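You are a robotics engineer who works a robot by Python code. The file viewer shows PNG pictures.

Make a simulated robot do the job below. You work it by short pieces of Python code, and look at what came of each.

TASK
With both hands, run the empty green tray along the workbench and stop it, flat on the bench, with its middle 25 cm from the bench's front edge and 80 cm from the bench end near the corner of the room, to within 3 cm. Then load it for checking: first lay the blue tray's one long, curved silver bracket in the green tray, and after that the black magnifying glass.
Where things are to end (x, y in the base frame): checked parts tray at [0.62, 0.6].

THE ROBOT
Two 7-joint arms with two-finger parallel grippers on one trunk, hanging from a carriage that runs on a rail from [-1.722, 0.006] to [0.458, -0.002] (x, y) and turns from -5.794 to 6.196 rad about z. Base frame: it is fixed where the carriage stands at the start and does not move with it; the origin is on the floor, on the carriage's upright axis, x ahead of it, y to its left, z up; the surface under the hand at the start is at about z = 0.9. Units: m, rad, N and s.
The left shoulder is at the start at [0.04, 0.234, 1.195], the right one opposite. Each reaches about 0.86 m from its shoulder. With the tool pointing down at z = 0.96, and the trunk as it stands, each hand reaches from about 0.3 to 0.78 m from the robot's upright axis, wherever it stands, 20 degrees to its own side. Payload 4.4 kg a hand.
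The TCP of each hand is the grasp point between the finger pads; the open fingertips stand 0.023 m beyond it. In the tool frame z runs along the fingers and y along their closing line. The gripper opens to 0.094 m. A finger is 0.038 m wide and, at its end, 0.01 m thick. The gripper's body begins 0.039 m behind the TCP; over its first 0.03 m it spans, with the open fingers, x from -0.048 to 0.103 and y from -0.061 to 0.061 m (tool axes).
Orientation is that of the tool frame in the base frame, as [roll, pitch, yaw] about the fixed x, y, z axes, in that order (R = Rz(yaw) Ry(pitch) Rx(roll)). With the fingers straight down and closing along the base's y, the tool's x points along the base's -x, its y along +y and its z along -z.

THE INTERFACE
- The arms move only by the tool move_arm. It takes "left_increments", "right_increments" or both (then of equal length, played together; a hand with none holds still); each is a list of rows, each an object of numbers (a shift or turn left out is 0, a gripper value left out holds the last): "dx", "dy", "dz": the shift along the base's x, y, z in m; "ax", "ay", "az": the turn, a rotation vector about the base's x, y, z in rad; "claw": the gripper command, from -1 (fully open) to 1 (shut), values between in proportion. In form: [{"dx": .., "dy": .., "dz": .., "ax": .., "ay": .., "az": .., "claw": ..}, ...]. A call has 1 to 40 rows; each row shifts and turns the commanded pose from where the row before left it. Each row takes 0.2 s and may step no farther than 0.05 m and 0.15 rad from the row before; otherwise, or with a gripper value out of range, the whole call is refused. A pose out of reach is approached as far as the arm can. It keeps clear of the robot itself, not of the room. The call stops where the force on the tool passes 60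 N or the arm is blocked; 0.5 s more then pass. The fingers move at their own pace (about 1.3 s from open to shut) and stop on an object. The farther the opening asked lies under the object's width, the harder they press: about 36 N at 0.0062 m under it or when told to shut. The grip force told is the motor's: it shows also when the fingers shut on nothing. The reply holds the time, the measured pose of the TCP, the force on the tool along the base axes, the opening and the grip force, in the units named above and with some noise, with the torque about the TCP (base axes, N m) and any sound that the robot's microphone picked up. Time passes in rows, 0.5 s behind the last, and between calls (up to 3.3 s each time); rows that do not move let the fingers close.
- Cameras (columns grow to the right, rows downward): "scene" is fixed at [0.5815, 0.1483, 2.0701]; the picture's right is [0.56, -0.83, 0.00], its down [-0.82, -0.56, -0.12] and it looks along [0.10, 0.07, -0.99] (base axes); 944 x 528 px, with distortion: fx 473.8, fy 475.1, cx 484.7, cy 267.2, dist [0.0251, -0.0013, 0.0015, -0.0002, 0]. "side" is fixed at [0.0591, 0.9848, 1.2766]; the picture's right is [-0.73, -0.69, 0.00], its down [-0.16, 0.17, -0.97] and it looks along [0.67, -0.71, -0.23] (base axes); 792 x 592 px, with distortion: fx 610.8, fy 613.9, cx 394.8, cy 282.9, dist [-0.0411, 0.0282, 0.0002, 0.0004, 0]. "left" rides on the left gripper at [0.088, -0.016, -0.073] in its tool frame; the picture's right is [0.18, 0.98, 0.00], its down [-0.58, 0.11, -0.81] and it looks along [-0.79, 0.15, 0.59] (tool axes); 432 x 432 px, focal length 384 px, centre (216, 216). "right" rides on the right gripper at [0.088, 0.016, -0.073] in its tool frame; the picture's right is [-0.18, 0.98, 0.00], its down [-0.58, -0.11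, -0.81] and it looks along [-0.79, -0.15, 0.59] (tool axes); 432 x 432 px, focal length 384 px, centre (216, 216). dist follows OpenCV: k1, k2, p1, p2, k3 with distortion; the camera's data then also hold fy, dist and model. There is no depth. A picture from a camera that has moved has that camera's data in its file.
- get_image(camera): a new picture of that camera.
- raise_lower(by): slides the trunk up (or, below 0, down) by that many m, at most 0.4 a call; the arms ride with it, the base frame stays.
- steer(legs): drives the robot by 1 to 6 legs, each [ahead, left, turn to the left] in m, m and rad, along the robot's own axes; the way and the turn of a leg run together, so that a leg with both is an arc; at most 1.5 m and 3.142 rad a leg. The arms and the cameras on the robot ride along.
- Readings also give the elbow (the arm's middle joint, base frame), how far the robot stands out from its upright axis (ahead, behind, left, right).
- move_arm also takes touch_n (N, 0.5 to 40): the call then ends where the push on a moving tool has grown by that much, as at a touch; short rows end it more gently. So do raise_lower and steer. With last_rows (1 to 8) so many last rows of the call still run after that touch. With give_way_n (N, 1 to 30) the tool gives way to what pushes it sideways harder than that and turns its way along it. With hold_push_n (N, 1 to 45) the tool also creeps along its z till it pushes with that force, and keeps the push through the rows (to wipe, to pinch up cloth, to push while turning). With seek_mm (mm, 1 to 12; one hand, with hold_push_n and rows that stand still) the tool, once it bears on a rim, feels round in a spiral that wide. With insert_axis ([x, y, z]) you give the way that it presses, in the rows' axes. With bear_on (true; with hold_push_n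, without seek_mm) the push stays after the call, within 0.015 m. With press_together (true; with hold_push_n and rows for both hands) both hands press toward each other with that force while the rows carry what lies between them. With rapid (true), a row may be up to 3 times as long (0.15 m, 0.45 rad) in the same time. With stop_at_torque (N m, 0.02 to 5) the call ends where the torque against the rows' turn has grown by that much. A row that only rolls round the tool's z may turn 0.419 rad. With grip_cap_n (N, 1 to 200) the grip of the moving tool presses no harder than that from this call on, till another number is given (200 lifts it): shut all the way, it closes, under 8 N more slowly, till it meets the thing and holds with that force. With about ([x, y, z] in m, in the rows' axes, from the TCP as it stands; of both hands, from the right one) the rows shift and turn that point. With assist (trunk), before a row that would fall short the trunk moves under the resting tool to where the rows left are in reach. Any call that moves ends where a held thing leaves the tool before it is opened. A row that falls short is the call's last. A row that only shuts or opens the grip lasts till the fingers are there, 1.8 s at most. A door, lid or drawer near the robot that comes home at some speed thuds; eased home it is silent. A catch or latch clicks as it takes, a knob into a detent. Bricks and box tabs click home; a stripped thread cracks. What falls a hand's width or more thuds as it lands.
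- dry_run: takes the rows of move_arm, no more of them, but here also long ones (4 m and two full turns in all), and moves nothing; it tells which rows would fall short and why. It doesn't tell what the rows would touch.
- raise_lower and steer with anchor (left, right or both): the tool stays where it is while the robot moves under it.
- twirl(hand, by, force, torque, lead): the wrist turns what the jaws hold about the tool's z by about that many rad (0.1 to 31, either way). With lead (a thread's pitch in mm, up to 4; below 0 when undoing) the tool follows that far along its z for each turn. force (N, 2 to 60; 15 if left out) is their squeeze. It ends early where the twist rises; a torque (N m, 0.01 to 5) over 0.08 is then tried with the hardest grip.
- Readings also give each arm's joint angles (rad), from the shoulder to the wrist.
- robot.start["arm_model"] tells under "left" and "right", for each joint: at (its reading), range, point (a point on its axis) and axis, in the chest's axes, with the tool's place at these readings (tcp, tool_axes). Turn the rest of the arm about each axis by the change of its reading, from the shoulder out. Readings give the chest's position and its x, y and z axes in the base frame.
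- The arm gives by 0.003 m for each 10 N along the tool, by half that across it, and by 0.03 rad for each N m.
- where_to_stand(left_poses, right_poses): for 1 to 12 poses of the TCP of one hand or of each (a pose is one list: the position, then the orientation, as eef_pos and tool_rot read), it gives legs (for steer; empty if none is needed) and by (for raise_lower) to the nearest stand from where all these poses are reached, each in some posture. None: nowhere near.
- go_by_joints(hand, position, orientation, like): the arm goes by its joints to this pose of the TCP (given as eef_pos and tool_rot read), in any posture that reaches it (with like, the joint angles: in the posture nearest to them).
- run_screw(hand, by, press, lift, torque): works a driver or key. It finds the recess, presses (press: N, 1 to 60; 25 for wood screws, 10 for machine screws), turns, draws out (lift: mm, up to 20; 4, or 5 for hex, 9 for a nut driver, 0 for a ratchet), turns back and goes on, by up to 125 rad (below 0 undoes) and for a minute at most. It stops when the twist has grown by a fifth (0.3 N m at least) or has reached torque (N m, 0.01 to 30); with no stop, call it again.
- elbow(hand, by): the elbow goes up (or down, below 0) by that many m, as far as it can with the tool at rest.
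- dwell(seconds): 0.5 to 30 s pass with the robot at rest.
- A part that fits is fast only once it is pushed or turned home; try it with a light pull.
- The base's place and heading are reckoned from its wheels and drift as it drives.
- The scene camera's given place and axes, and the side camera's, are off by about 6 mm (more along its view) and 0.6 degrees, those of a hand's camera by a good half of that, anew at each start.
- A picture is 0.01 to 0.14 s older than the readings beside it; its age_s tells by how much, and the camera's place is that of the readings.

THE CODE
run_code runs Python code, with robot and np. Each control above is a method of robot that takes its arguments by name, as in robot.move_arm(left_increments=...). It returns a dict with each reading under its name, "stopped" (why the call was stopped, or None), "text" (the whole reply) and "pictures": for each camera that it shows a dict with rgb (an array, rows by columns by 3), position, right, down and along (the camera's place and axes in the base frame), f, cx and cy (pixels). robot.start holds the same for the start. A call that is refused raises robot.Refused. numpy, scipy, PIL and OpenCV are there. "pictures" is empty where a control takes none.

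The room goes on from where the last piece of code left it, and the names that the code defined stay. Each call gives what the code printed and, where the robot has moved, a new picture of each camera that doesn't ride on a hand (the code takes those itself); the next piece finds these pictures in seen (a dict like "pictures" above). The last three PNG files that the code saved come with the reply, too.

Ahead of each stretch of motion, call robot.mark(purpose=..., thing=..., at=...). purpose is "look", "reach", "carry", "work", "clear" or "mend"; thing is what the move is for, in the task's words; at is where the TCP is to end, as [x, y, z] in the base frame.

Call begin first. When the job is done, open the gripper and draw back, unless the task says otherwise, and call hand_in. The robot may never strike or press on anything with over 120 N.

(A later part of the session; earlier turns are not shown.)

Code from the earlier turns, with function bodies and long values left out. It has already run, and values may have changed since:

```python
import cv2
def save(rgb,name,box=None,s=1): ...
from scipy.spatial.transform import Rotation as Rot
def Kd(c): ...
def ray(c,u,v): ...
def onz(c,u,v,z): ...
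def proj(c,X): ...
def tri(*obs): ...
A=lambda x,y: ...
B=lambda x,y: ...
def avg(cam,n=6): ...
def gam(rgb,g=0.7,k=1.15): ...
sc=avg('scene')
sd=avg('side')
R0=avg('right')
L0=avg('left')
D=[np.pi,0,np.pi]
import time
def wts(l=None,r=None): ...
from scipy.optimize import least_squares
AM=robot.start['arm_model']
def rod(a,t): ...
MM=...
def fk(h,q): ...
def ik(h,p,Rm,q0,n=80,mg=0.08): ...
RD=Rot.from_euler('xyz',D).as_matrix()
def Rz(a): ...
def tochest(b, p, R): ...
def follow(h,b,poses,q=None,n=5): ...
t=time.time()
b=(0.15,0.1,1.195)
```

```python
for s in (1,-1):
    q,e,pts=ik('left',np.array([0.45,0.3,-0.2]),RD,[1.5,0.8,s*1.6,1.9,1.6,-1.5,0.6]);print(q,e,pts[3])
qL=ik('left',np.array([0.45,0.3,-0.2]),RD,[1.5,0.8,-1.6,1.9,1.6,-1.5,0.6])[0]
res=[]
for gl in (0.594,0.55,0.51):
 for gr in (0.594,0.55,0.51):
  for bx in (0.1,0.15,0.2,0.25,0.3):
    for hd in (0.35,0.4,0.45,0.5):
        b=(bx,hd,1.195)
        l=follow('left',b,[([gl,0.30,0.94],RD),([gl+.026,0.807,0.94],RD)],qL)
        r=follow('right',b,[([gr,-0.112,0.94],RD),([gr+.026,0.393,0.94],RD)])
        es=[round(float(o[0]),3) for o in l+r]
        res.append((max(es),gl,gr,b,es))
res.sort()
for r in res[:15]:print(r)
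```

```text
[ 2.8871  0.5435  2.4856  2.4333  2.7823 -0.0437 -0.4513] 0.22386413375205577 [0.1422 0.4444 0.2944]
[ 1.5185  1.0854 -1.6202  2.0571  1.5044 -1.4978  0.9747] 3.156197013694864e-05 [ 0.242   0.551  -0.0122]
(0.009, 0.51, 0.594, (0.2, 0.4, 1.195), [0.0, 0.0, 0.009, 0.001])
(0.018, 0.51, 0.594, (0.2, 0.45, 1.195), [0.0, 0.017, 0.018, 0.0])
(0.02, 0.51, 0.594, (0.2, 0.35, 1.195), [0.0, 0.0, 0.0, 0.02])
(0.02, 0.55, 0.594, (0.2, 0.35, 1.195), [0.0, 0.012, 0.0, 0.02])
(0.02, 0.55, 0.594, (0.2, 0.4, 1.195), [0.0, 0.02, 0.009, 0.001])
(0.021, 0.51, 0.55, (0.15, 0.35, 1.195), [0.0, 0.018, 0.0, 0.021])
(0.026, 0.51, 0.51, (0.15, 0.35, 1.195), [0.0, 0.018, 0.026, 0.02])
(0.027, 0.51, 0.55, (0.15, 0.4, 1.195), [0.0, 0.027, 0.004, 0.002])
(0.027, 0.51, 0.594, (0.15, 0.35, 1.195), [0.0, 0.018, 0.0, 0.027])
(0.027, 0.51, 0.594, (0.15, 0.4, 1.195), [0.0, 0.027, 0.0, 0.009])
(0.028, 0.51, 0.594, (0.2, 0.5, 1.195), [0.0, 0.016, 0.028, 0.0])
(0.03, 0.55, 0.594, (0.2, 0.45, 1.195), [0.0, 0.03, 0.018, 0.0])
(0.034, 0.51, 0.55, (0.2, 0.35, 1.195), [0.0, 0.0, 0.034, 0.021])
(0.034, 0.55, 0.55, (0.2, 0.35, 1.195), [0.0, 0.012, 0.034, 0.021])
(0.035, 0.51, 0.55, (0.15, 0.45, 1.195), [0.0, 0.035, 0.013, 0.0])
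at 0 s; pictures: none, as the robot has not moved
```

```python
print('wall base',onz(sc,665,388,0.08),onz(sc,577,524,0.08),onz(sc,652,392,0),onz(sc,570,520,0))
for uv in [(720,332),(850,336),(940,338)]:
    o,r=ray(sc,*uv);print('corner line',o+r*(1.09-o[0])/r[0])
o,r=ray(sd,516,150);print(o+r*(1.09-o[0])/r[0])
print('oil can',onz(sc,365,50,0.93),onz(sc,381,55,0.98))
def Ry(a):return rod([0,1,0],a)
res=[]
import itertools
for bx,hd in itertools.product((0.15,0.18,0.21,0.24),(0.4,0.45,0.5,0.55,0.6)):
    b=(bx,hd,1.195)
    bl=[];br=[]
    for gl,tl in itertools.product((0.51,),(0,-0.25,-0.4)):
        R=Ry(tl)@RD
        l=follow('left',b,[([gl,0.30,0.94],R),([gl+.026,0.807,0.94],R)],qL)
        bl.append((tl,round(float(l[1][0]),3),round(float(l[1][1][3]),2)))
    for gr in (0.594,0.63,0.66):
        r=follow('right',b,[([gr,-0.112,0.94],RD),([gr+.026,0.393,0.94],RD)])
        br.append((gr,round(float(max(r[0][0],r[1][0])),3),round(float(r[0][1][3]),2),round(float(r[1][1][1]),2),round(float(r[1][1][3]),2)))
    print(b[:2],bl,br)
```

```text
wall base [ 0.7823 -0.6045  0.08  ] [ 0.1429 -0.5873  0.08  ] [ 0.7453 -0.5981  0.    ] [ 0.1219 -0.5851  0.    ]
corner line [ 1.09   -0.6541  0.1281]
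corner line [ 1.09   -0.651   0.8117]
corner line [ 1.09   -0.6464  1.0572]
[ 1.09   -0.6387  1.2454]
oil can [0.9851 0.7899 0.93  ] [0.9788 0.7222 0.98  ]
(0.15, 0.4) [(0, 0.027, 0.16), (-0.25, 0.005, 0.23), (-0.4, 0.0, 0.46)] [(0.594, 0.009, 2.32, -0.32, 0.68), (0.63, 0.019, 2.2, -0.32, 0.58), (0.66, 0.029, 2.11, -0.32, 0.5)]
(0.15, 0.45) [(0, 0.035, 0.11), (-0.25, 0.014, 0.31), (-0.4, 0.002, 0.18)] [(0.594, 0.0, 2.35, -0.28, 0.69), (0.63, 0.004, 2.24, -0.32, 0.5), (0.66, 0.015, 2.14, -0.32, 0.42)]
(0.15, 0.5) [(0, 0.044, 0.11), (-0.25, 0.022, 0.31), (-0.4, 0.011, 0.31)] [(0.594, 0.0, 2.39, -0.19, 0.8), (0.63, 0.0, 2.28, -0.24, 0.59), (0.66, 0.003, 2.18, -0.32, 0.33)]
(0.15, 0.55) [(0, 0.053, 0.31), (-0.25, 0.033, 0.12), (-0.4, 0.021, 0.31)] [(0.594, 0.0, 2.42, -0.1, 0.89), (0.63, 0.0, 2.31, -0.13, 0.73), (0.66, 0.0, 2.21, -0.19, 0.52)]
(0.15, 0.6) [(0, 0.063, 0.13), (-0.25, 0.042, 0.11), (-0.4, 0.031, 0.15)] [(0.594, 0.005, 2.43, -0.02, 0.98), (0.63, 0.0, 2.34, -0.03, 0.84), (0.66, 0.0, 2.25, -0.07, 0.68)]
(0.18, 0.4) [(0, 0.01, 0.31), (-0.25, 0.0, 0.54), (-0.4, 0.0, 0.69)] [(0.594, 0.004, 2.41, -0.32, 0.77), (0.63, 0.011, 2.3, -0.32, 0.66), (0.66, 0.019, 2.2, -0.32, 0.58)]
(0.18, 0.45) [(0, 0.018, 0.31), (-0.25, 0.0, 0.36), (-0.4, 0.0, 0.58)] [(0.594, 0.002, 2.43, -0.25, 0.83), (0.63, 0.0, 2.33, -0.29, 0.65), (0.66, 0.004, 2.24, -0.32, 0.5)]
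(0.18, 0.5) [(0, 0.028, 0.16), (-0.25, 0.013, 0.26), (-0.4, 0.0, 0.42)] [(0.594, 0.012, 2.43, -0.17, 0.92), (0.63, 0.0, 2.37, -0.19, 0.77), (0.66, 0.0, 2.28, -0.24, 0.59)]
(0.18, 0.55) [(0, 0.037, 0.11), (-0.25, 0.015, 0.31), (-0.4, 0.004, 0.17)] [(0.594, 0.021, 2.43, -0.09, 1.0), (0.63, 0.0, 2.4, -0.1, 0.87), (0.66, 0.0, 2.31, -0.13, 0.73)]
(0.18, 0.6) [(0, 0.046, 0.16), (-0.25, 0.025, 0.31), (-0.4, 0.014, 0.31)] [(0.594, 0.029, 2.43, -0.01, 1.07), (0.63, 0.0, 2.43, -0.02, 0.96), (0.66, 0.0, 2.34, -0.03, 0.84)]
(0.21, 0.4) [(0, 0.0, 0.46), (-0.25, 0.0, 0.74), (-0.4, 0.0, 0.83)] [(0.594, 0.017, 2.43, -0.32, 0.86), (0.63, 0.005, 2.39, -0.32, 0.75), (0.66, 0.011, 2.3, -0.32, 0.66)]
(0.21, 0.45) [(0, 0.002, 0.18), (-0.25, 0.0, 0.64), (-0.4, 0.0, 0.76)] [(0.594, 0.026, 2.43, -0.24, 0.94), (0.63, 0.0, 2.42, -0.26, 0.8), (0.66, 0.0, 2.33, -0.29, 0.65)]
(0.21, 0.5) [(0, 0.011, 0.31), (-0.25, 0.0, 0.52), (-0.4, 0.0, 0.66)] [(0.594, 0.036, 2.43, -0.17, 1.01), (0.63, 0.007, 2.43, -0.17, 0.9), (0.66, 0.0, 2.37, -0.19, 0.77)]
(0.21, 0.55) [(0, 0.02, 0.31), (-0.25, 0.0, 0.26), (-0.4, 0.0, 0.54)] [(0.594, 0.045, 2.43, -0.09, 1.08), (0.63, 0.016, 2.43, -0.09, 0.98), (0.66, 0.0, 2.4, -0.1, 0.87)]
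(0.21, 0.6) [(0, 0.03, 0.15), (-0.25, 0.009, 0.32), (-0.4, 0.0, 0.32)] [(0.594, 0.054, 2.43, -0.02, 1.15), (0.63, 0.024, 2.43, -0.01, 1.06), (0.66, 0.0, 2.43, -0.02, 0.96)]
(0.24, 0.4) [(0, 0.0, 0.69), (-0.25, 0.0, 0.87), (-0.4, 0.0, 0.95)] [(0.594, 0.04, 2.43, -0.32, 0.95), (0.63, 0.012, 2.43, -0.32, 0.84), (0.66, 0.005, 2.39, -0.32, 0.75)]
(0.24, 0.45) [(0, 0.0, 0.58), (-0.25, 0.0, 0.8), (-0.4, 0.0, 0.89)] [(0.594, 0.05, 2.43, -0.25, 1.02), (0.63, 0.021, 2.43, -0.24, 0.92), (0.66, 0.0, 2.42, -0.26, 0.8)]
(0.24, 0.5) [(0, 0.0, 0.42), (-0.25, 0.0, 0.72), (-0.4, 0.0, 0.81)] [(0.594, 0.059, 2.43, -0.17, 1.09), (0.63, 0.031, 2.43, -0.17, 0.99), (0.66, 0.007, 2.43, -0.17, 0.9)]
(0.24, 0.55) [(0, 0.004, 0.17), (-0.25, 0.0, 0.61), (-0.4, 0.0, 0.73)] [(0.594, 0.068, 2.43, -0.11, 1.16), (0.63, 0.04, 2.43, -0.09, 1.07), (0.66, 0.016, 2.43, -0.09, 0.98)]
(0.24, 0.6) [(0, 0.013, 0.31), (-0.25, 0.0, 0.45), (-0.4, 0.0, 0.62)] [(0.594, 0.077, 2.43, -0.04, 1.22), (0.63, 0.049, 2.43, -0.02, 1.14), (0.66, 0.024, 2.43, -0.01, 1.06)]
at 0 s; pictures: none, as the robot has not moved
```

```python
S=robot.start
def cur(h,s=None):
    s=s or S
    return np.array(s[h+'_eef_pos'],float),Rot.from_euler('xyz',s[h+'_tool_rot']).as_matrix()
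def inc(p0,R0,p1,R1):
    d=np.array(p1)-p0;a=Rot.from_matrix(R1@R0.T).as_rotvec()
    return dict(dx=float(d[0]),dy=float(d[1]),dz=float(d[2]),ax=float(a[0]),ay=float(a[1]),az=float(a[2]))
def longrows(h,poses):
    p,R=cur(h);rows=[]
    for p1,R1 in poses: rows.append(inc(p,R,p1,R1));p,R=np.array(p1,float),R1
    return rows
def pz(p,R): return [float(v) for v in list(p)+list(Rot.from_matrix(R).as_euler('xyz'))]
for b,gr in [((0.22,0.52,1.195),0.66),((0.2,0.5,1.195),0.66),((0.22,0.52,1.195),0.68),((0.24,0.52,1.195),0.68)]:
    ps=[tochest(b,p,RD) for p in ([gr,-0.112,1.02],[gr,-0.112,0.94],[gr,0.14,0.94],[gr+.026,0.393,0.94],[gr+.026,0.41,0.94],[gr+.026,0.43,0.94])]
    ps=[(p+[0,0,1.195],R) for p,R in ps]
    print(b,gr,robot.dry_run(right_increments=longrows('right',ps))['text'])
    RL=Ry(-0.3)@RD
    pl=[tochest(b,p,RL) for p in ([0.51,0.3,0.94],[0.536,0.807,0.94])]
    pl=[(p+[0,0,1.195],R) for p,R in pl]
    print([wts([pz(*x)]) for x in pl],robot.dry_run(left_increments=longrows('left',pl))['text'])
b=(0.22,0.52,1.195)
l=follow('left',b,[([0.49,0.30,1.03],RL),([0.51,0.30,0.94],RL),([0.536,0.807,0.94],RL)],qL)
for o in l:print(o[0],o[1],o[2][3])
for s in np.linspace(0,1,7):
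    x,R,pts,_=fk('left',MM['left']['at']*(1-s)+s*l[0][1]);print(Rz(b[1])@x+[b[0],0,b[2]],R[:,2],Rz(b[1])@pts[3]+[b[0],0,b[2]])
for yaw in (np.pi/2,-np.pi/2):
  for b2 in ((0.45,0.15,1.195),(0.40,0.1,1.195)):
    R=Rz(yaw)@RD
    for o in follow('left',b2,[([0.94,-0.04,1.05],R),([0.94,-0.04,0.93],R),([0.66,0.6,0.93],R),([0.91,0.61,0.925],R),([0.55,0.62,0.93],R)],qL):print(yaw,b2,round(o[0],4),o[1],o[2][3])
```

```text
(0.22, 0.52, 1.195) 0.66 every row is in reach
[([], 0.0), ([[0.1532, -0.0005, 0.0]], 0.0)] left hand would fall short: row 1, 2 (row 1: joint 1, 2 at its end (1 is at the shoulder); short by 0.027 m and 0.035 rad; another posture of the arm reaches the last pose; with assist the robot looks for a place from which the rows are in reach)
(0.2, 0.5, 1.195) 0.66 right hand would fall short: row 6 (row 6: joint 2 at its end (1 is at the shoulder); short by 0.009 m and 0.0 rad; no clear posture reaches the last pose from here; it does with the tool turned by [0.454, -0.244, 0.0] rad about the base axes; with assist the robot looks for a place from which the rows are in reach)
[([], 0.0), ([[0.15, -0.0005, 0.0]], -0.1)] left hand would fall short: row 1, 2 (row 1: joint 1, 2 at its end (1 is at the shoulder); short by 0.03 m and 0.035 rad; another posture of the arm reaches the last pose; with assist the robot looks for a place from which the rows are in reach)
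(0.22, 0.52, 1.195) 0.68 every row is in reach
[([], 0.0), ([[0.1532, -0.0005, 0.0]], 0.0)] left hand would fall short: row 1, 2 (row 1: joint 1, 2 at its end (1 is at the shoulder); short by 0.027 m and 0.035 rad; another posture of the arm reaches the last pose; with assist the robot looks for a place from which the rows are in reach)
(0.24, 0.52, 1.195) 0.68 every row is in reach
[([], 0.0), ([[0.15, -0.0005, 0.0]], 0.0)] left hand would fall short: row 1, 2 (row 1: joint 1, 2 at its end (1 is at the shoulder); short by 0.018 m and 0.017 rad; another posture of the arm reaches the last pose; with assist the robot looks for a place from which the rows are in reach)
1.052298124346771e-05 [ 1.5494  0.784  -1.5843  2.4055  1.2699 -1.4291  1.1221] [0.2671 0.5762 1.1884]
2.2829290920594175e-06 [ 1.3833  0.738  -1.7027  2.2946  1.0262 -1.3303  1.1053] [0.2778 0.567  1.1354]
6.335487242160603e-05 [ 1.4061  0.7807 -1.5789  0.5935  1.8181 -1.1819 -0.768 ] [0.2649 0.5739 1.1475]
[0.3251 0.5087 1.2391] [ 0.0006  0.     -1.    ] [-0.0019  0.5082  1.3959]
[0.2982 0.5382 1.1795] [ 0.0495 -0.1045 -0.9933] [-0.0426  0.5299  1.3152]
[0.3139 0.5313 1.1146] [ 0.0747 -0.2042 -0.9761] [-0.0375  0.5533  1.2324]
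[0.3623 0.4928 1.0658] [ 0.0853 -0.2704 -0.959 ] [0.0102 0.5755 1.1673]
[0.4203 0.4311 1.0411] [ 0.1013 -0.2829 -0.9538] [0.0885 0.5909 1.1353]
[0.4659 0.3605 1.0334] [ 0.1512 -0.2378 -0.9595] [0.1802 0.5931 1.1432]
[0.49 0.3  1.03] [ 0.2565 -0.1468 -0.9553] [0.2671 0.5762 1.1884]
1.5707963267948966 (0.45, 0.15, 1.195) 0.0003 [ 1.5922  0.0131 -1.5492  1.4832  1.5902 -1.5945  2.8913] [0.8291 0.2676 1.2037]
1.5707963267948966 (0.45, 0.15, 1.195) 0.0 [ 1.4251  0.0017 -1.6802  1.4394  1.4396 -1.4441  2.8747] [0.825  0.2629 1.1372]
1.5707963267948966 (0.45, 0.15, 1.195) 0.0003 [ 1.208   1.7787 -1.5854  2.0135  1.4761 -1.2053  1.6725] [0.3554 0.5998 1.2111]
1.5707963267948966 (0.45, 0.15, 1.195) 0.0001 [ 1.3083  1.1196 -1.4901  1.2881  1.5041 -1.3895  1.5907] [0.5896 0.5852 1.1477]
1.5707963267948966 (0.45, 0.15, 1.195) 0.0001 [ 1.1451  2.0494 -1.6657  2.0913  1.5026 -1.0634  1.4708] [0.271  0.5606 1.252 ]
1.5707963267948966 (0.4, 0.1, 1.195) 0.0002 [ 1.593   0.0216 -1.5529  1.3176  1.5877 -1.5942  2.7672] [0.7919 0.2515 1.2038]
1.5707963267948966 (0.4, 0.1, 1.195) 0.0 [ 1.4262  0.0072 -1.6635  1.2709  1.4594 -1.4394  2.7484] [0.7878 0.2458 1.1381]
1.5707963267948966 (0.4, 0.1, 1.195) 0.0002 [ 1.4662  1.733  -1.7841  1.9411  1.469  -1.2698  1.6926] [0.3483 0.6067 1.1915]
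1.5707963267948966 (0.4, 0.1, 1.195) 0.0001 [ 1.4696  1.0493 -1.7463  1.1139  1.6427 -1.3125  1.5305] [0.5961 0.5661 1.168 ]
1.5707963267948966 (0.4, 0.1, 1.195) 0.0003 [ 1.4522  2.0217 -1.8185  2.0522  1.4486 -1.2333  1.5156] [0.2462 0.5721 1.2034]
-1.5707963267948966 (0.45, 0.15, 1.195) 0.0001 [ 1.6017  0.0129 -1.561   1.4829  1.6007 -1.5837 -0.2505] [0.829  0.2675 1.2069]
-1.5707963267948966 (0.45, 0.15, 1.195) 0.0 [ 1.4343  0.0003 -1.6921  1.439   1.4503 -1.4336 -0.2655] [0.8255 0.2624 1.1402]
-1.5707963267948966 (0.45, 0.15, 1.195) 0.0002 [ 1.5193  1.7882 -1.8384  2.0139  1.441  -1.2797 -1.4776] [0.3478 0.598  1.1893]
-1.5707963267948966 (0.45, 0.15, 1.195) 0.0001 [ 1.5179  1.1121 -1.815   1.2886  1.6308 -1.2843 -1.5501] [0.5966 0.5852 1.1772]
-1.5707963267948966 (0.45, 0.15, 1.195) 0.0001 [ 1.5134  2.0841 -1.8606  2.0918  1.4217 -1.2629 -1.6941] [0.2473 0.5512 1.195 ]
-1.5707963267948966 (0.4, 0.1, 1.195) 0.0001 [ 1.601   0.0214 -1.5646  1.3174  1.5983 -1.5851 -0.3745] [0.7918 0.2514 1.2065]
-1.5707963267948966 (0.4, 0.1, 1.195) 0.0 [ 1.434   0.0061 -1.6753  1.2705  1.4702 -1.4305 -0.3922] [0.7882 0.2455 1.1406]
-1.5707963267948966 (0.4, 0.1, 1.195) 0.0002 [ 1.4884  1.7338 -1.803   1.9415  1.4667 -1.274  -1.449 ] [0.3479 0.6066 1.1903]
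-1.5707963267948966 (0.4, 0.1, 1.195) 0.0001 [ 1.4827  1.0481 -1.7693  1.1144  1.6538 -1.3049 -1.6112] [0.5966 0.566  1.17  ]
-1.5707963267948966 (0.4, 0.1, 1.195) 0.0003 [ 1.479   2.0248 -1.8336  2.0526  1.4425 -1.2469 -1.6274] [0.2449 0.5715 1.1994]
at 0 s; pictures: scene, side
```

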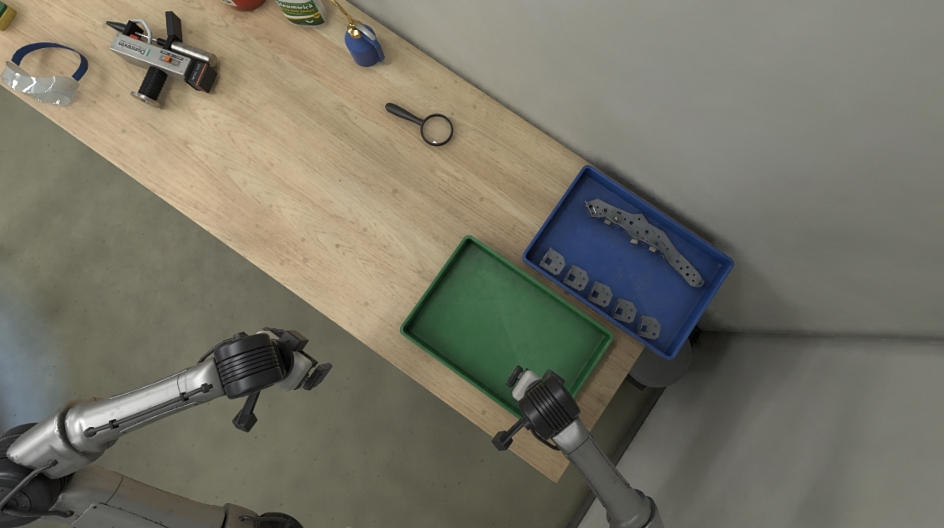

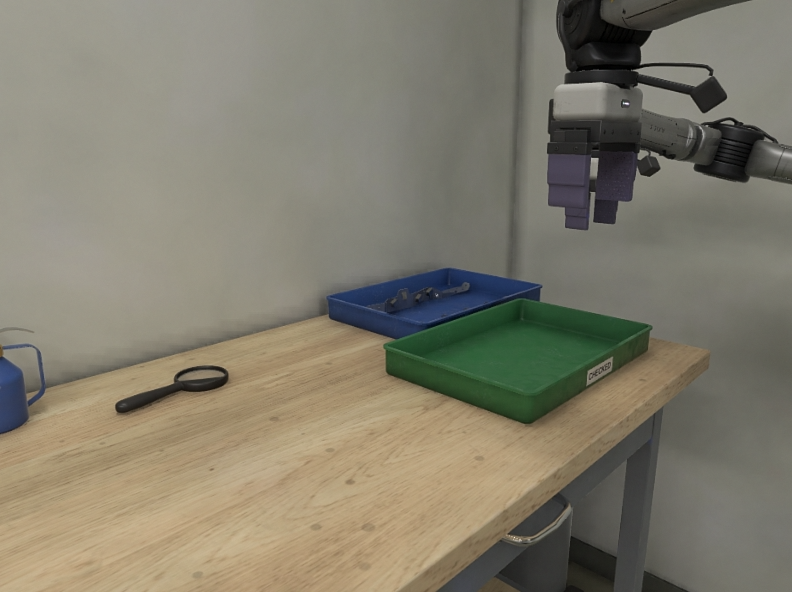

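```python
def show(s):
    global S
    S=s
    print('t',s['time'],'stopped',s['stopped'],'base',s['robot x, y, heading'],'chest',s['chest position'])
    for h in ('left','right'):
        print(' ',h,s[h+'_eef_pos'],s[h+'_tool_rot'],'F',s[h+'_wrist_force'],'T',s[h+'_torque'],'gap',s[h+'_finger_gap'],s[h+'_grasp_force'],'q',s[h+'_joint angles'],'elb',s[h+'_elbow'])
    ex=[k for k in s if k not in robot.start]
    for k in ex: print(' ',k,s[k])
robot.mark(purpose='reach',thing='green tray',at=[0.51,0.30,1.02])
show(robot.steer(legs=[[0.231,-0.001,0],[0,0,0.52]]))
bb=S['robot x, y, heading'];b=(bb[0],bb[2],S['chest position'][2])
l=follow('left',b,[([0.51,0.30,1.02],RL),([0.515,0.30,0.94],RL),([0.541,0.807,0.94],RL)],qL)
for o in l:print(o[0],o[1],o[2][3])
if S['stopped'] is None and max(o[0] for o in l)<0.001:
    x=pz([0.51,0.30,1.02],RL)
    show(robot.go_by_joints(hand='left',position=x[:3],orientation=x[3:],like=[float(v) for v in l[0][1]]))
```

```text
t 3.5 stopped None base [0.224, 0.002, 0.518] chest [0.2246, -0.0008, 1.194]
  left [0.3306, 0.5084, 1.2395] [3.141, -0.001, -2.623] F [-0.7, 0.4, -0.1] T [0.0, -0.02, 0.01] gap 0.0939 0.0 q [0.051, 2.112, 0.26, 2.122, 2.189, -1.531, 0.597] elb [0.0047, 0.5074, 1.3946]
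  right [0.687, 0.2591, 1.1582] [-3.141, 0.002, -2.624] F [-0.2, 0.8, 0.3] T [-0.01, -0.02, -0.01] gap 0.0941 0.0 q [1.73, 0.255, -1.44, 1.499, -1.428, 1.751, -1.874] elb [0.7245, -0.059, 1.2578]
1.0184730175561324e-05 [ 1.5331  0.7574 -1.5965  2.3555  1.2479 -1.4147  1.1042] [0.2815 0.5725 1.1821]
1.4320119563405892e-06 [ 1.386   0.7386 -1.702   2.294   1.0295 -1.3306  1.1055] [0.2829 0.5671 1.1352]
6.315549528994536e-05 [ 1.4076  0.782  -1.5788  0.5935  1.8176 -1.1833 -0.7669] [0.2697 0.574  1.147 ]
t 7.2 stopped None base [0.2239, 0.0019, 0.518] chest [0.2257, -0.0009, 1.1942]
  left [0.5089, 0.3002, 1.0204] [-3.14, 0.302, 3.141] F [0.1, 0.1, 0.7] T [-0.03, 0.02, 0.05] gap 0.0939 0.1 q [1.499, 0.759, -1.562, 2.36, 1.239, -1.44, 1.096] elb [0.2798, 0.5712, 1.1736]
  right [0.687, 0.2591, 1.1586] [-3.141, 0.002, -2.624] F [-0.4, 0.5, 0.2] T [0.03, -0.01, 0.01] gap 0.0941 0.2 q [1.731, 0.255, -1.438, 1.497, -1.428, 1.752, -1.874] elb [0.7245, -0.059, 1.2578]
at 7 s; pictures: scene, side
```

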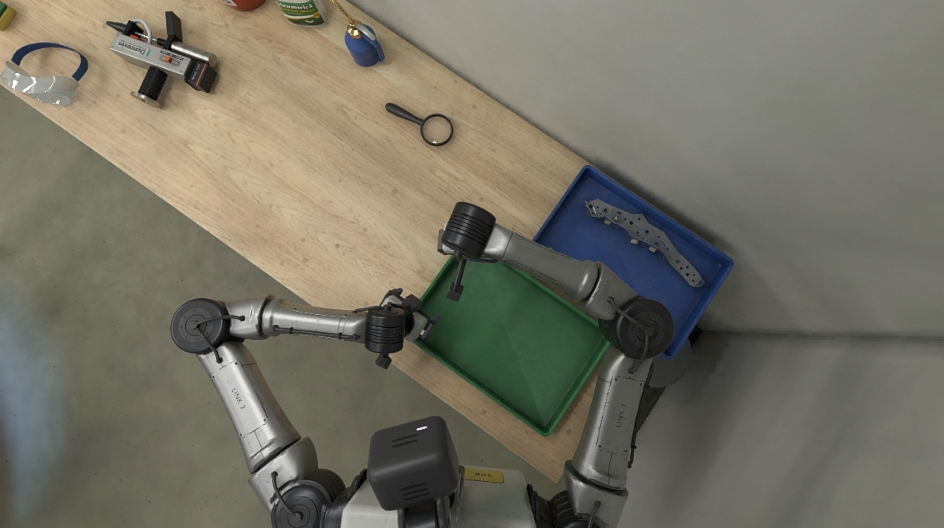

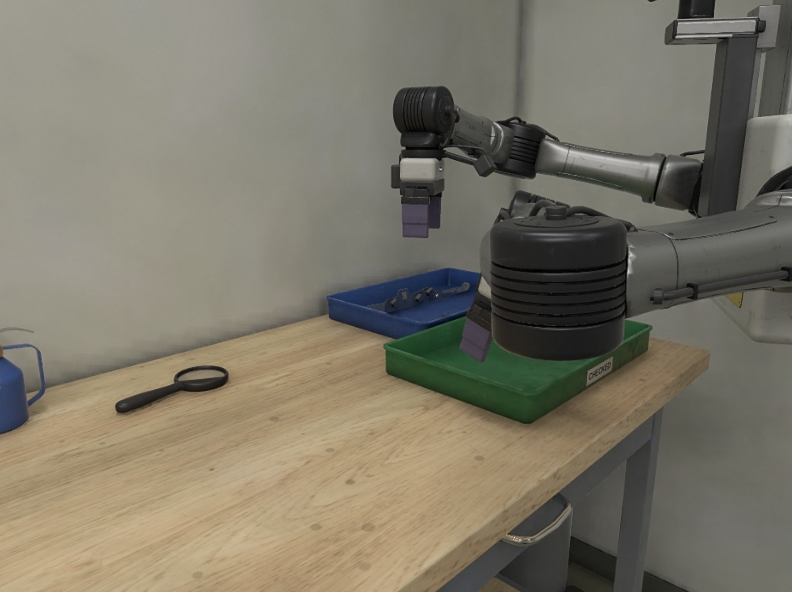

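```python
from scipy.spatial.transform import Slerp
from scipy.ndimage import gaussian_filter1d
sc1=avg('scene');R1=avg('right')
o,r=ray(sd,770,342);print('trunk bottom',o+r*(0.1-o[1])/r[1])
def path(h,wps,n=None,claw=None,step=0.04,astep=0.12,smooth=0.03,ease=3):
    """rounded path through waypoints (p,R), eased at both ends"""
    p0,R0=cur(h);Ps=[p0]+[np.array(w[0],float) for w in wps];Rs=[R0]+[w[1] for w in wps]
    seg=[max(np.linalg.norm(Ps[i+1]-Ps[i]),np.linalg.norm(Rot.from_matrix(Rs[i+1]@Rs[i].T).as_rotvec())*step/astep,1e-4) for i in range(len(wps))]
    s=np.r_[0,np.cumsum(seg)];Ltot=s[-1]
    u=np.linspace(0,Ltot,401);X=np.stack([np.interp(u,s,[p[k] for p in Ps]) for k in range(3)],1)
    if len(wps)>1 and smooth:
        E=np.vstack([2*X[0]-X[:0:-1],X,2*X[-1]-X[-2::-1]]);X=gaussian_filter1d(E,smooth/Ltot*400,axis=0)[400:801]
    if n is None: n=int(np.ceil(Ltot/step))+ease
    w=np.array([min(1,(i+0.7)/ease,(n-i-0.5)/ease) for i in range(n)]);c=np.minimum(np.cumsum(w)/w.sum()*Ltot,Ltot)
    sl=Slerp(s,Rot.from_matrix(np.array(Rs)));rows=[];p,R=p0,R0
    for ci in c:
        p1=np.array([np.interp(ci,u,X[:,k]) for k in range(3)]);R1_=sl(ci).as_matrix()
        rows.append(inc(p,R,p1,R1_));p,R=p1,R1_
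    if claw is not None: rows[0]['claw']=float(claw)
    return rows
def cl(g): return float(1-2*g/0.094)
rr=path('right',[([0.675,-0.07,1.08],RD),([0.67,-0.112,1.0],RD)],claw=cl(0.05))
ll=[dict(claw=cl(0.05))]+[dict(dx=0.0) for _ in rr[1:]]
t=robot.dry_run(right_increments=rr,left_increments=ll)['text'];print(len(rr),t)
if t.startswith('every'):
    robot.mark(purpose='reach',thing='green tray',at=[0.67,-0.112,1.0])
    show(robot.move_arm(right_increments=rr,left_increments=ll))
    L2=avg('left',3);R2=avg('right',3)
    save(np.hstack([L2['rgb'],R2['rgb']]),'a.png',None,2)
save(R1['rgb'],'b.png',None,2)
```

```text
trunk bottom [0.2196 0.1    1.0208]
14 every row is in reach
t 10.3 stopped None base [0.224, 0.0019, 0.518] chest [0.2247, -0.0005, 1.1948]
  left [0.509, 0.3007, 1.0203] [-3.14, 0.302, 3.141] F [-0.1, 0.4, 0.7] T [0.0, 0.0, -0.02] gap 0.0497 0.1 q [1.497, 0.761, -1.562, 2.358, 1.236, -1.438, 1.094] elb [0.2798, 0.5712, 1.1736]
  right [0.6697, -0.1123, 1.0] [3.138, 0.001, -3.141] F [0.3, -0.3, 0.5] T [0.02, -0.01, 0.0] gap 0.05 0.1 q [1.419, 1.342, -1.531, 2.433, -1.676, 1.524, -1.531] elb [0.6527, -0.4373, 1.1787]
  left joints allow a turn about the tool's z of [4.189, -1.92]
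  right joints allow a turn about the tool's z of [4.538, -1.396]
at 10 s; pictures: scene, side, a.png, b.png
```

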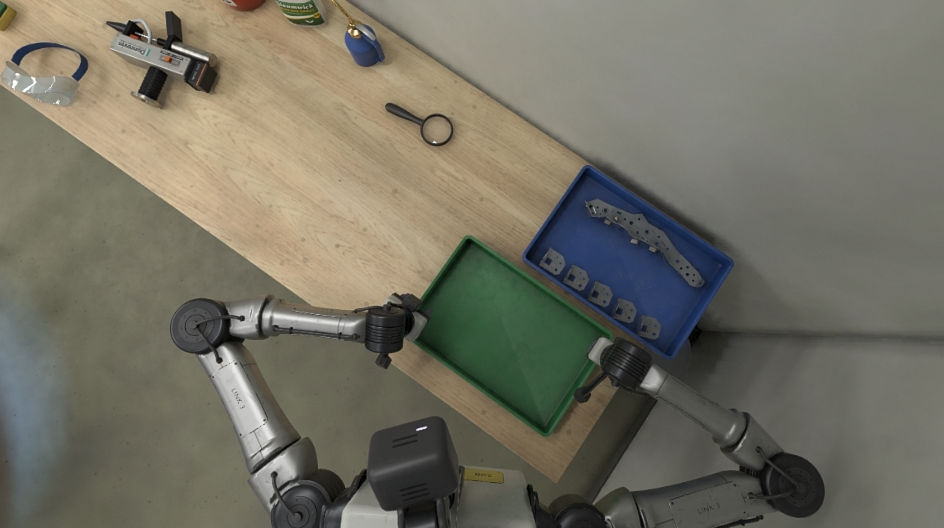

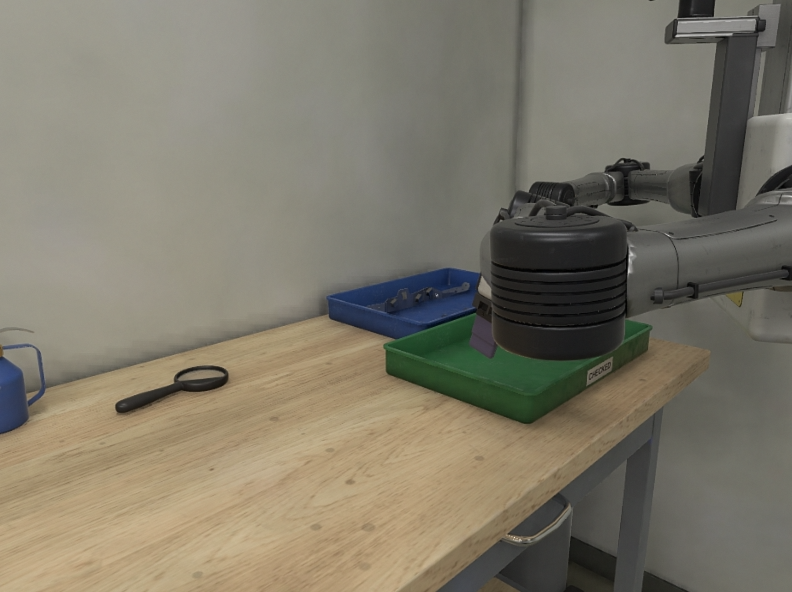

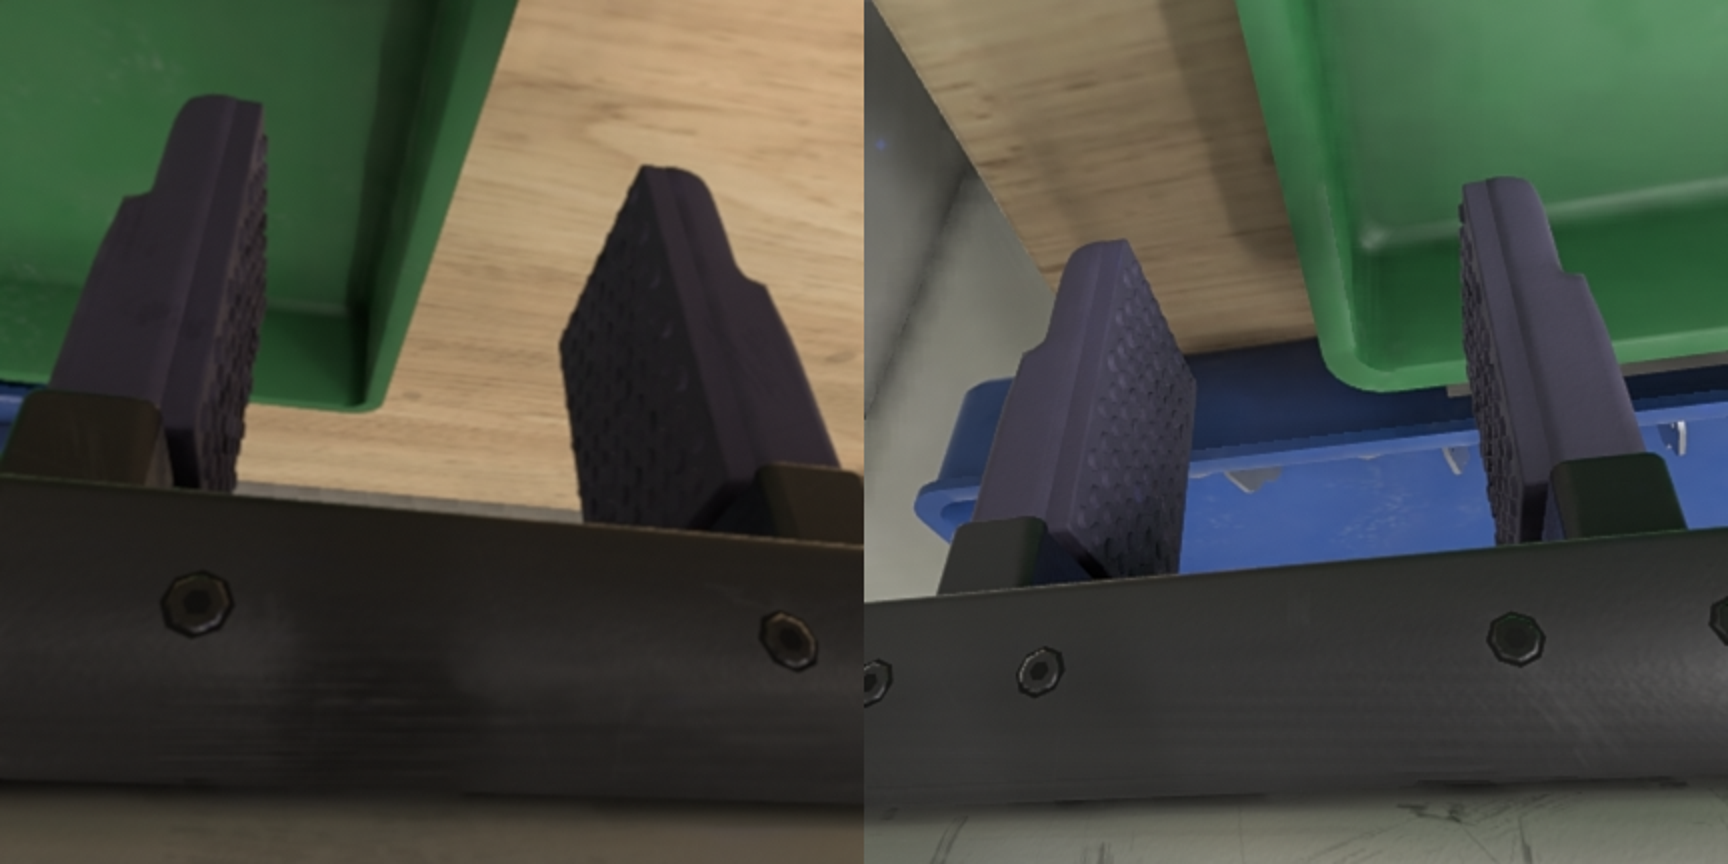

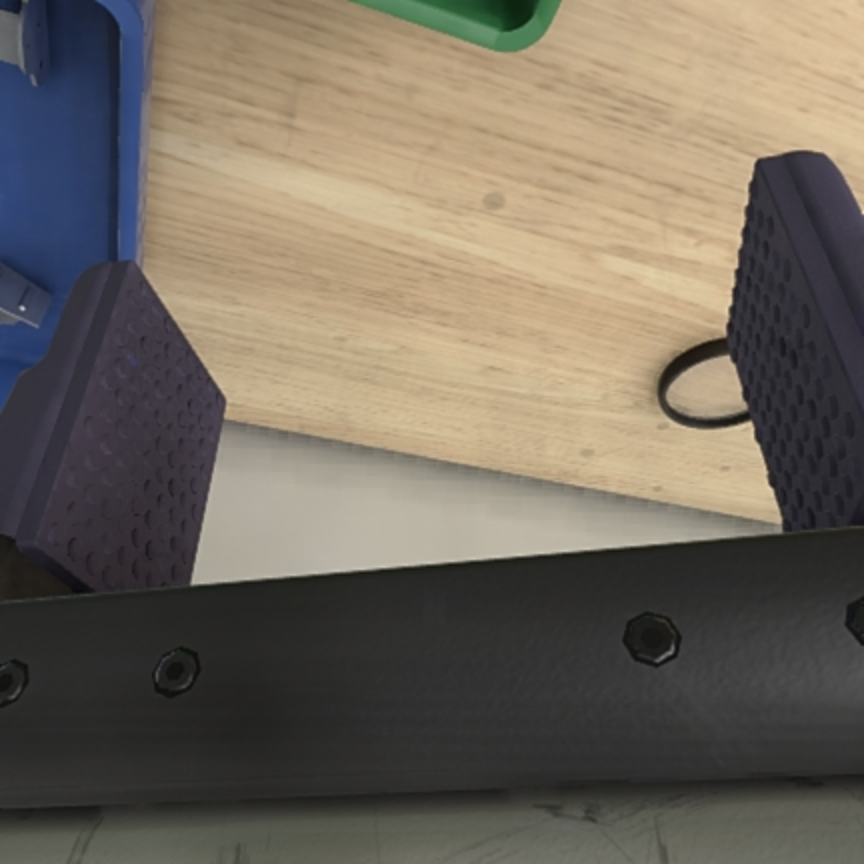

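```python
H=lambda c,x,y,o=0:(c,(x-o)/2-.25,y/2-.25)
for z in (0.945,0.95):
    print('L outer',[onz(*H(L2,*p),z) for p in [(518,2),(460,180),(388,390)]],'inner',[onz(*H(L2,*p),z) for p in [(476,2),(372,385)]])
    print('R outer',[onz(*H(R2,*p,864),z) for p in [(1236,2),(1278,180),(1316,335)]],'inner',[onz(*H(R2,*p,864),z) for p in [(1326,195),(1352,330)]],'far',onz(*H(R2,1440,386,864),z))
for h,c,o in (('left',L2,0),('right',R2,864)):
    p,R=cur(h);g=S[h+'_finger_gap']/2
    print(h,proj(c,[p+R@np.array([x,y,0.023]) for x in (0.019,-0.019) for y in (-g,g)])*2+[o+.5,.5])
print(tri(H(R1,520,50),H(L2,378,408),(L0,172/1.5,290/1.5)))
print(tri(H(R2,1340,378,864),(R0,(876-648)/1.5,256/1.5)))
def greenfit(c,z=0.947):
    rgb=np.asarray(c['rgb']).astype(float);m=((rgb[...,1]>rgb[...,0]*1.25)&(rgb[...,1]>rgb[...,2]*1.2)&(rgb[...,1]>25)).astype(np.uint8)
    n,lab,st,_=cv2.connectedComponentsWithStats(m);k=1+np.argmax(st[1:,4])
    cs=cv2.findContours((lab==k).astype(np.uint8),cv2.RETR_EXTERNAL,cv2.CHAIN_APPROX_NONE)[0][0][:,0]
    W=np.array([onz(c,u,v,z)[:2] for u,v in cs],np.float32)
    return cv2.minAreaRect(W*1000)
print(greenfit(sc),greenfit(sc1),greenfit(seen['scene']))
```

```text
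L outer [array([0.5046, 0.3113, 0.945 ]), array([0.5555, 0.3116, 0.945 ]), array([0.6927, 0.3109, 0.945 ])] inner [array([0.5063, 0.304 , 0.945 ]), array([0.6894, 0.304 , 0.945 ])]
R outer [array([ 0.6364, -0.1148,  0.945 ]), array([ 0.67 , -0.115,  0.945]), array([ 0.714 , -0.1149,  0.945 ])] inner [array([ 0.6751, -0.1064,  0.945 ]), array([ 0.7139, -0.1062,  0.945 ])] far [ 0.7388 -0.0864  0.945 ]
L outer [array([0.5004, 0.3101, 0.95  ]), array([0.5491, 0.3104, 0.95  ]), array([0.6805, 0.3098, 0.95  ])] inner [array([0.502 , 0.3032, 0.95  ]), array([0.6774, 0.3032, 0.95  ])]
R outer [array([ 0.6343, -0.114 ,  0.95  ]), array([ 0.6665, -0.1142,  0.95  ]), array([ 0.7088, -0.1141,  0.95  ])] inner [array([ 0.6714, -0.106 ,  0.95  ]), array([ 0.7087, -0.1058,  0.95  ])] far [ 0.7326 -0.0868  0.95  ]
left [[284.8031 167.4985]
 [615.7401 219.4062]
 [278.2392 346.6081]
 [541.6001 378.7993]]
right [[1107.9411  224.6472]
 [1437.2466  172.6639]
 [1182.8692  381.7633]
 [1445.5485  349.3347]]
(array([0.731 , 0.3085, 0.9387]), [0.0032, 0.0019, 0.0047])
(array([ 0.7337, -0.1117,  0.9419]), [0.0005, 0.0005])
((593.736083984375, 95.46240234375), (425.2340393066406, 285.63861083984375), 89.23286437988281) ((600.308349609375, 89.77279663085938), (435.7509460449219, 299.6700439453125), 89.26959228515625) ((593.4921875, 95.02167510986328), (425.8087158203125, 285.8979797363281), 89.26792907714844)
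at 10 s; pictures: none, as the robot has not moved
```

```python
save(gam(np.hstack([L0['rgb'],L2['rgb']])[:300],0.55,1.2),'a.png',None,2)
save(gam(np.hstack([R0['rgb'],R2['rgb']])[:320],0.65,1.1),'b.png',None,2)
```

```text
at 10 s; pictures: a.png, b.png
```

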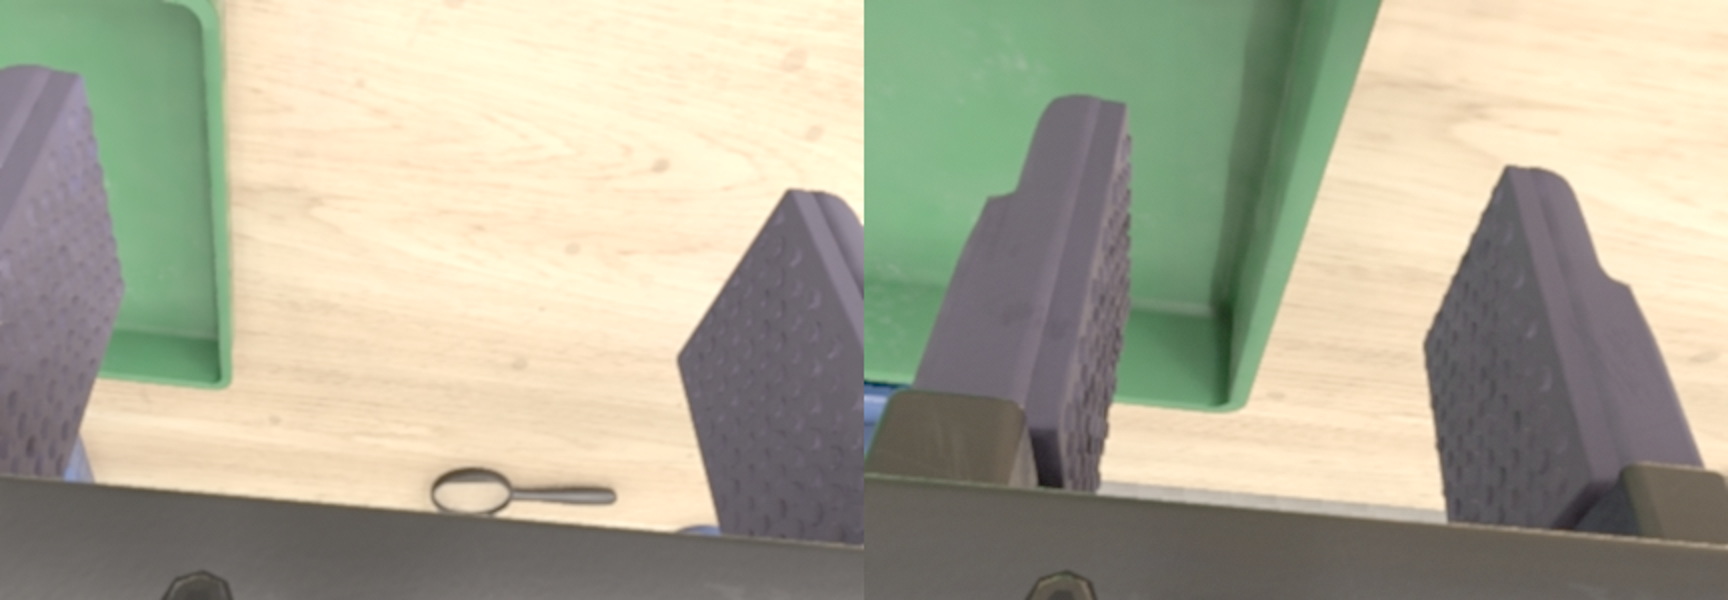

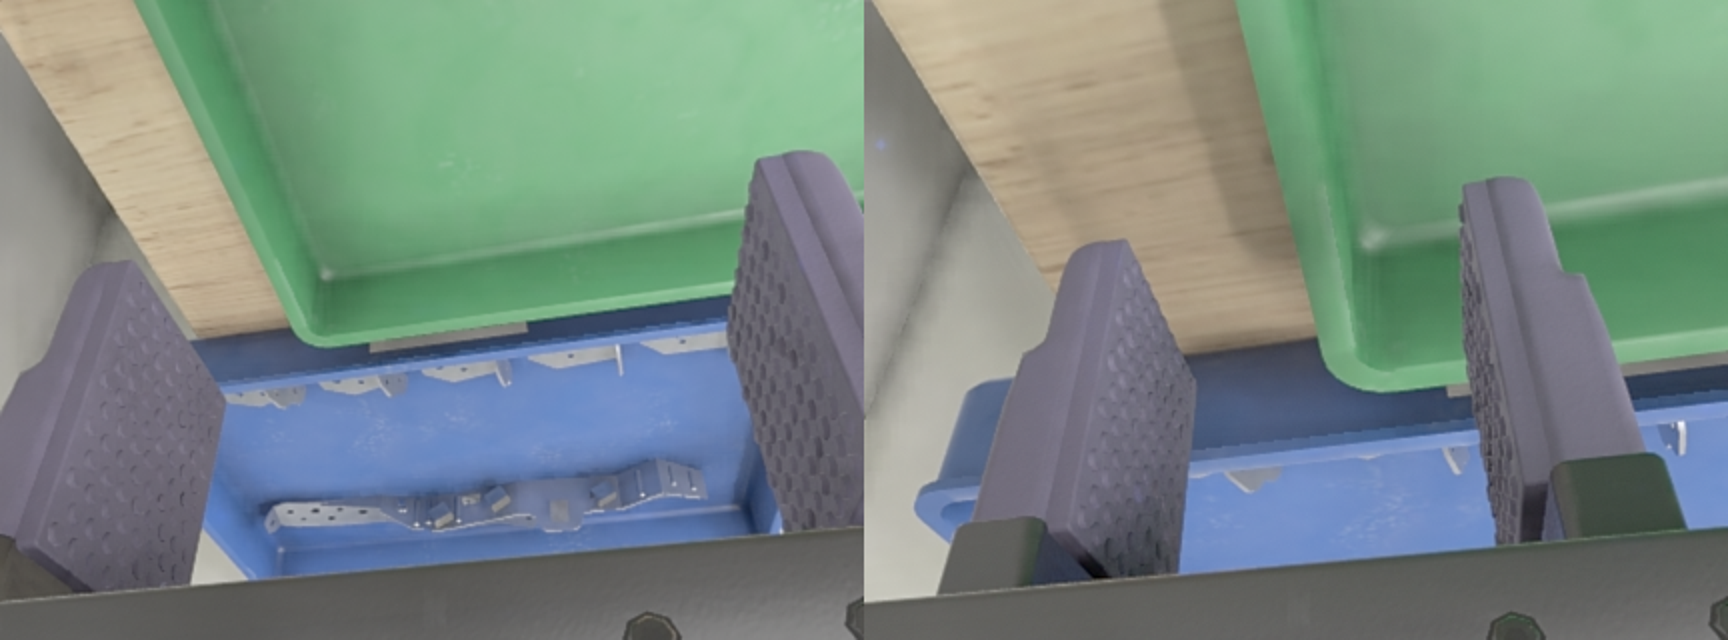

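```python
obsF={'left':[((1,-1,.0939),(81,75)),((1,1,.0939),(790,190)),((-1,-1,.0939),(123,290)),((-1,1,.0939),(678,358)),((1,-1,.0497),(1126-864,104)),((1,1,.0497),(1506-864,166)),((-1,1,.0497),(1425-864,344))],
'right':[((1,-1,.0941),(135,262)),((1,1,.0941),(756,160)),((-1,-1,.0941),(225,402)),((-1,1,.0941),(728,332)),((1,-1,.05),(1128-864,240)),((1,1,.05),(1463-864,184)),((-1,-1,.05),(1196-864,385))]}
NOM={}
for h,c in (('left',L2),('right',R2)):
    p,R=cur(h);sg=-1 if h=='left' else 1
    al=np.array([-0.7925,-sg*0.1483,0.5915]);al/=np.linalg.norm(al);ri=np.cross(al,[0,0,1]);ri/=np.linalg.norm(ri);dn=np.cross(al,ri)
    NOM[h]=(np.array([0.088,sg*0.0164,-0.073]),np.stack([ri,dn,al],1))
    print(h,R.T@(c['position']-p),(R.T@np.stack([c['right'],c['down'],c['along']],1)-NOM[h][1]).round(3).ravel())
def camtool(h,x):
    t,M=NOM[h];M=Rot.from_rotvec(x[3:6]).as_matrix()@M
    return dict(position=t+x[:3],right=M[:,0],down=M[:,1],along=M[:,2],f=383.7,cx=216.,cy=216.)
def fres(x):
    r=[]
    for i,h in enumerate(('left','right')):
        xi=x[6*i:6*i+6];c=camtool(h,xi)
        X=[[a*x[12],s*g/2,x[13]] for (a,s,g),_ in obsF[h]];U=np.array([u for _,u in obsF[h]])/2-.25
        r+=list(((proj(c,X)-U)/1.0).ravel());r+=list(NOM[h][1].T@xi[:3]/[.0035,.0035,.007]);r+=list(xi[3:]/0.006)
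    r+=[(x[12]-.019)/.001,(x[13]-.023)/.001]
    return r
fit=least_squares(fres,np.r_[np.zeros(12),.019,.023],x_scale=0.003);print(fit.x,fit.cost,np.round(fit.fun,1))
CAL={'left':fit.x[:6],'right':fit.x[6:12]}
def fix(h,c):
    t,M=NOM[h];Mc=np.stack([c['right'],c['down'],c['along']],1);R=Mc@M.T
    k=camtool(h,CAL[h]);d=dict(c);d['position']=np.array(c['position'])+R@CAL[h][:3]
    for a in ('right','down','along'): d[a]=R@k[a]
    return d
L2f,R2f,L0f,R0f,R1f=fix('left',L2),fix('right',R2),fix('left',L0),fix('right',R0),fix('right',R1)
for z in (0.945,0.95):
    print('L outer',[onz(*H(L2f,*p),z) for p in [(518,2),(388,390)]],'inner',[onz(*H(L2f,*p),z) for p in [(476,2),(372,385)]])
    print('R outer',[onz(*H(R2f,*p,864),z) for p in [(1236,2),(1316,335)]],'inner',[onz(*H(R2f,*p,864),z) for p in [(1326,195),(1352,330)]],'far',onz(*H(R2f,1440,386,864),z))
    print('L0',[onz(*H(L0f,*p),z) for p in [(220,40),(232,370),(120,381)]])
print(tri(H(R1f,520,50),H(L2f,378,408),H(L0f,229,386)))
print(tri(H(R2f,1340,378,864),H(R0f,305,341)))
```

```text
left [ 0.0874 -0.0165 -0.072 ] [-0.    -0.     0.     0.    -0.002  0.001 -0.002  0.     0.   ]
right [ 0.0883  0.0176 -0.0723] [-0.001 -0.     0.001 -0.     0.    -0.002  0.001  0.     0.   ]
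[-0.014   0.0025  0.006  -0.0025 -0.0015  0.0062  0.0009 -0.0023  0.0022
 -0.0066  0.0003  0.0062  0.0178  0.0229] 12.573638654297639 [-0.5 -0.1  0.3  0.1 -0.4 -0.4  0.7  0.4  1.7  0.4 -0.9 -0.1 -1.2 -0.1
 -0.   1.   2.1 -0.4 -0.2  1.  -0.9 -0.4  0.5 -0.4 -0.2 -1.  -0.1  0.9
  1.  -0.3 -1.2  0.7  0.9  0.3 -0.7 -0.6  0.1 -1.1  0.   1.  -1.2 -0.1]
L outer [array([0.5189, 0.3134, 0.945 ]), array([0.7055, 0.3121, 0.945 ])] inner [array([0.5205, 0.3062, 0.945 ]), array([0.7022, 0.3053, 0.945 ])]
R outer [array([ 0.6344, -0.1162,  0.945 ]), array([ 0.7105, -0.1168,  0.945 ])] inner [array([ 0.6725, -0.1082,  0.945 ]), array([ 0.7105, -0.1082,  0.945 ])] far [ 0.7353 -0.089   0.945 ]
L0 [array([0.4663, 0.3108, 0.945 ]), array([0.7066, 0.3095, 0.945 ]), array([0.7336, 0.2287, 0.945 ])]
L outer [array([0.5146, 0.3123, 0.95  ]), array([0.6933, 0.311 , 0.95  ])] inner [array([0.5162, 0.3054, 0.95  ]), array([0.69  , 0.3045, 0.95  ])]
R outer [array([ 0.6322, -0.1155,  0.95  ]), array([ 0.7053, -0.116 ,  0.95  ])] inner [array([ 0.6688, -0.1078,  0.95  ]), array([ 0.7053, -0.1078,  0.95  ])] far [ 0.7291 -0.0893  0.95  ]
L0 [array([0.4636, 0.3117, 0.95  ]), array([0.7005, 0.3105, 0.95  ]), array([0.7272, 0.2308, 0.95  ])]
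(array([0.7293, 0.3081, 0.9435]), [0.0011, 0.0024, 0.0022])
(array([ 0.7321, -0.1137,  0.9391]), [0.0013, 0.0013])
at 10 s; pictures: none, as the robot has not moved
```

```python
ll=path('left',[([0.515,0.309,0.942],RL)],n=6);rr=path('right',[([0.67,-0.112,0.942],RD)],n=6)
t=robot.dry_run(left_increments=ll+[dict(dx=0.027,dy=0.503)],right_increments=rr+[dict(dx=0.027,dy=0.503)])['text'];print(t)
if t.startswith('every'):
    robot.mark(purpose='reach',thing='green tray',at=[0.67,-0.112,0.942])
    show(robot.move_arm(left_increments=ll+[dict(claw=1.0)],right_increments=rr+[dict(claw=1.0)],grip_cap_n=25))
    save(np.hstack([avg('left',1)['rgb'],avg('right',1)['rgb']]),'a.png',None,1.5)
```

```text
every row is in reach
t 14.2 stopped None base [0.224, 0.0019, 0.518] chest [0.2246, -0.0005, 1.1948]
  left [0.5166, 0.3073, 0.9425] [3.14, 0.299, 3.138] F [0.2, -3.6, -0.7] T [0.07, -0.04, -0.21] gap 0.0039 35.5 q [1.342, 0.761, -1.648, 2.288, 1.03, -1.351, 1.058] elb [0.2737, 0.5701, 1.1263]
  right [0.6686, -0.111, 0.9414] [3.141, -0.007, 3.137] F [-0.9, 2.7, 0.0] T [-0.01, 0.0, -0.06] gap 0.0041 21.9 q [1.29, 1.312, -1.597, 2.391, -1.833, 1.422, -1.518] elb [0.6581, -0.4314, 1.1598]
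  left joints allow a turn about the tool's z of [4.538, -2.443]
  right joints allow a turn about the tool's z of [4.538, -1.396]
at 14 s; pictures: scene, side, a.png
```

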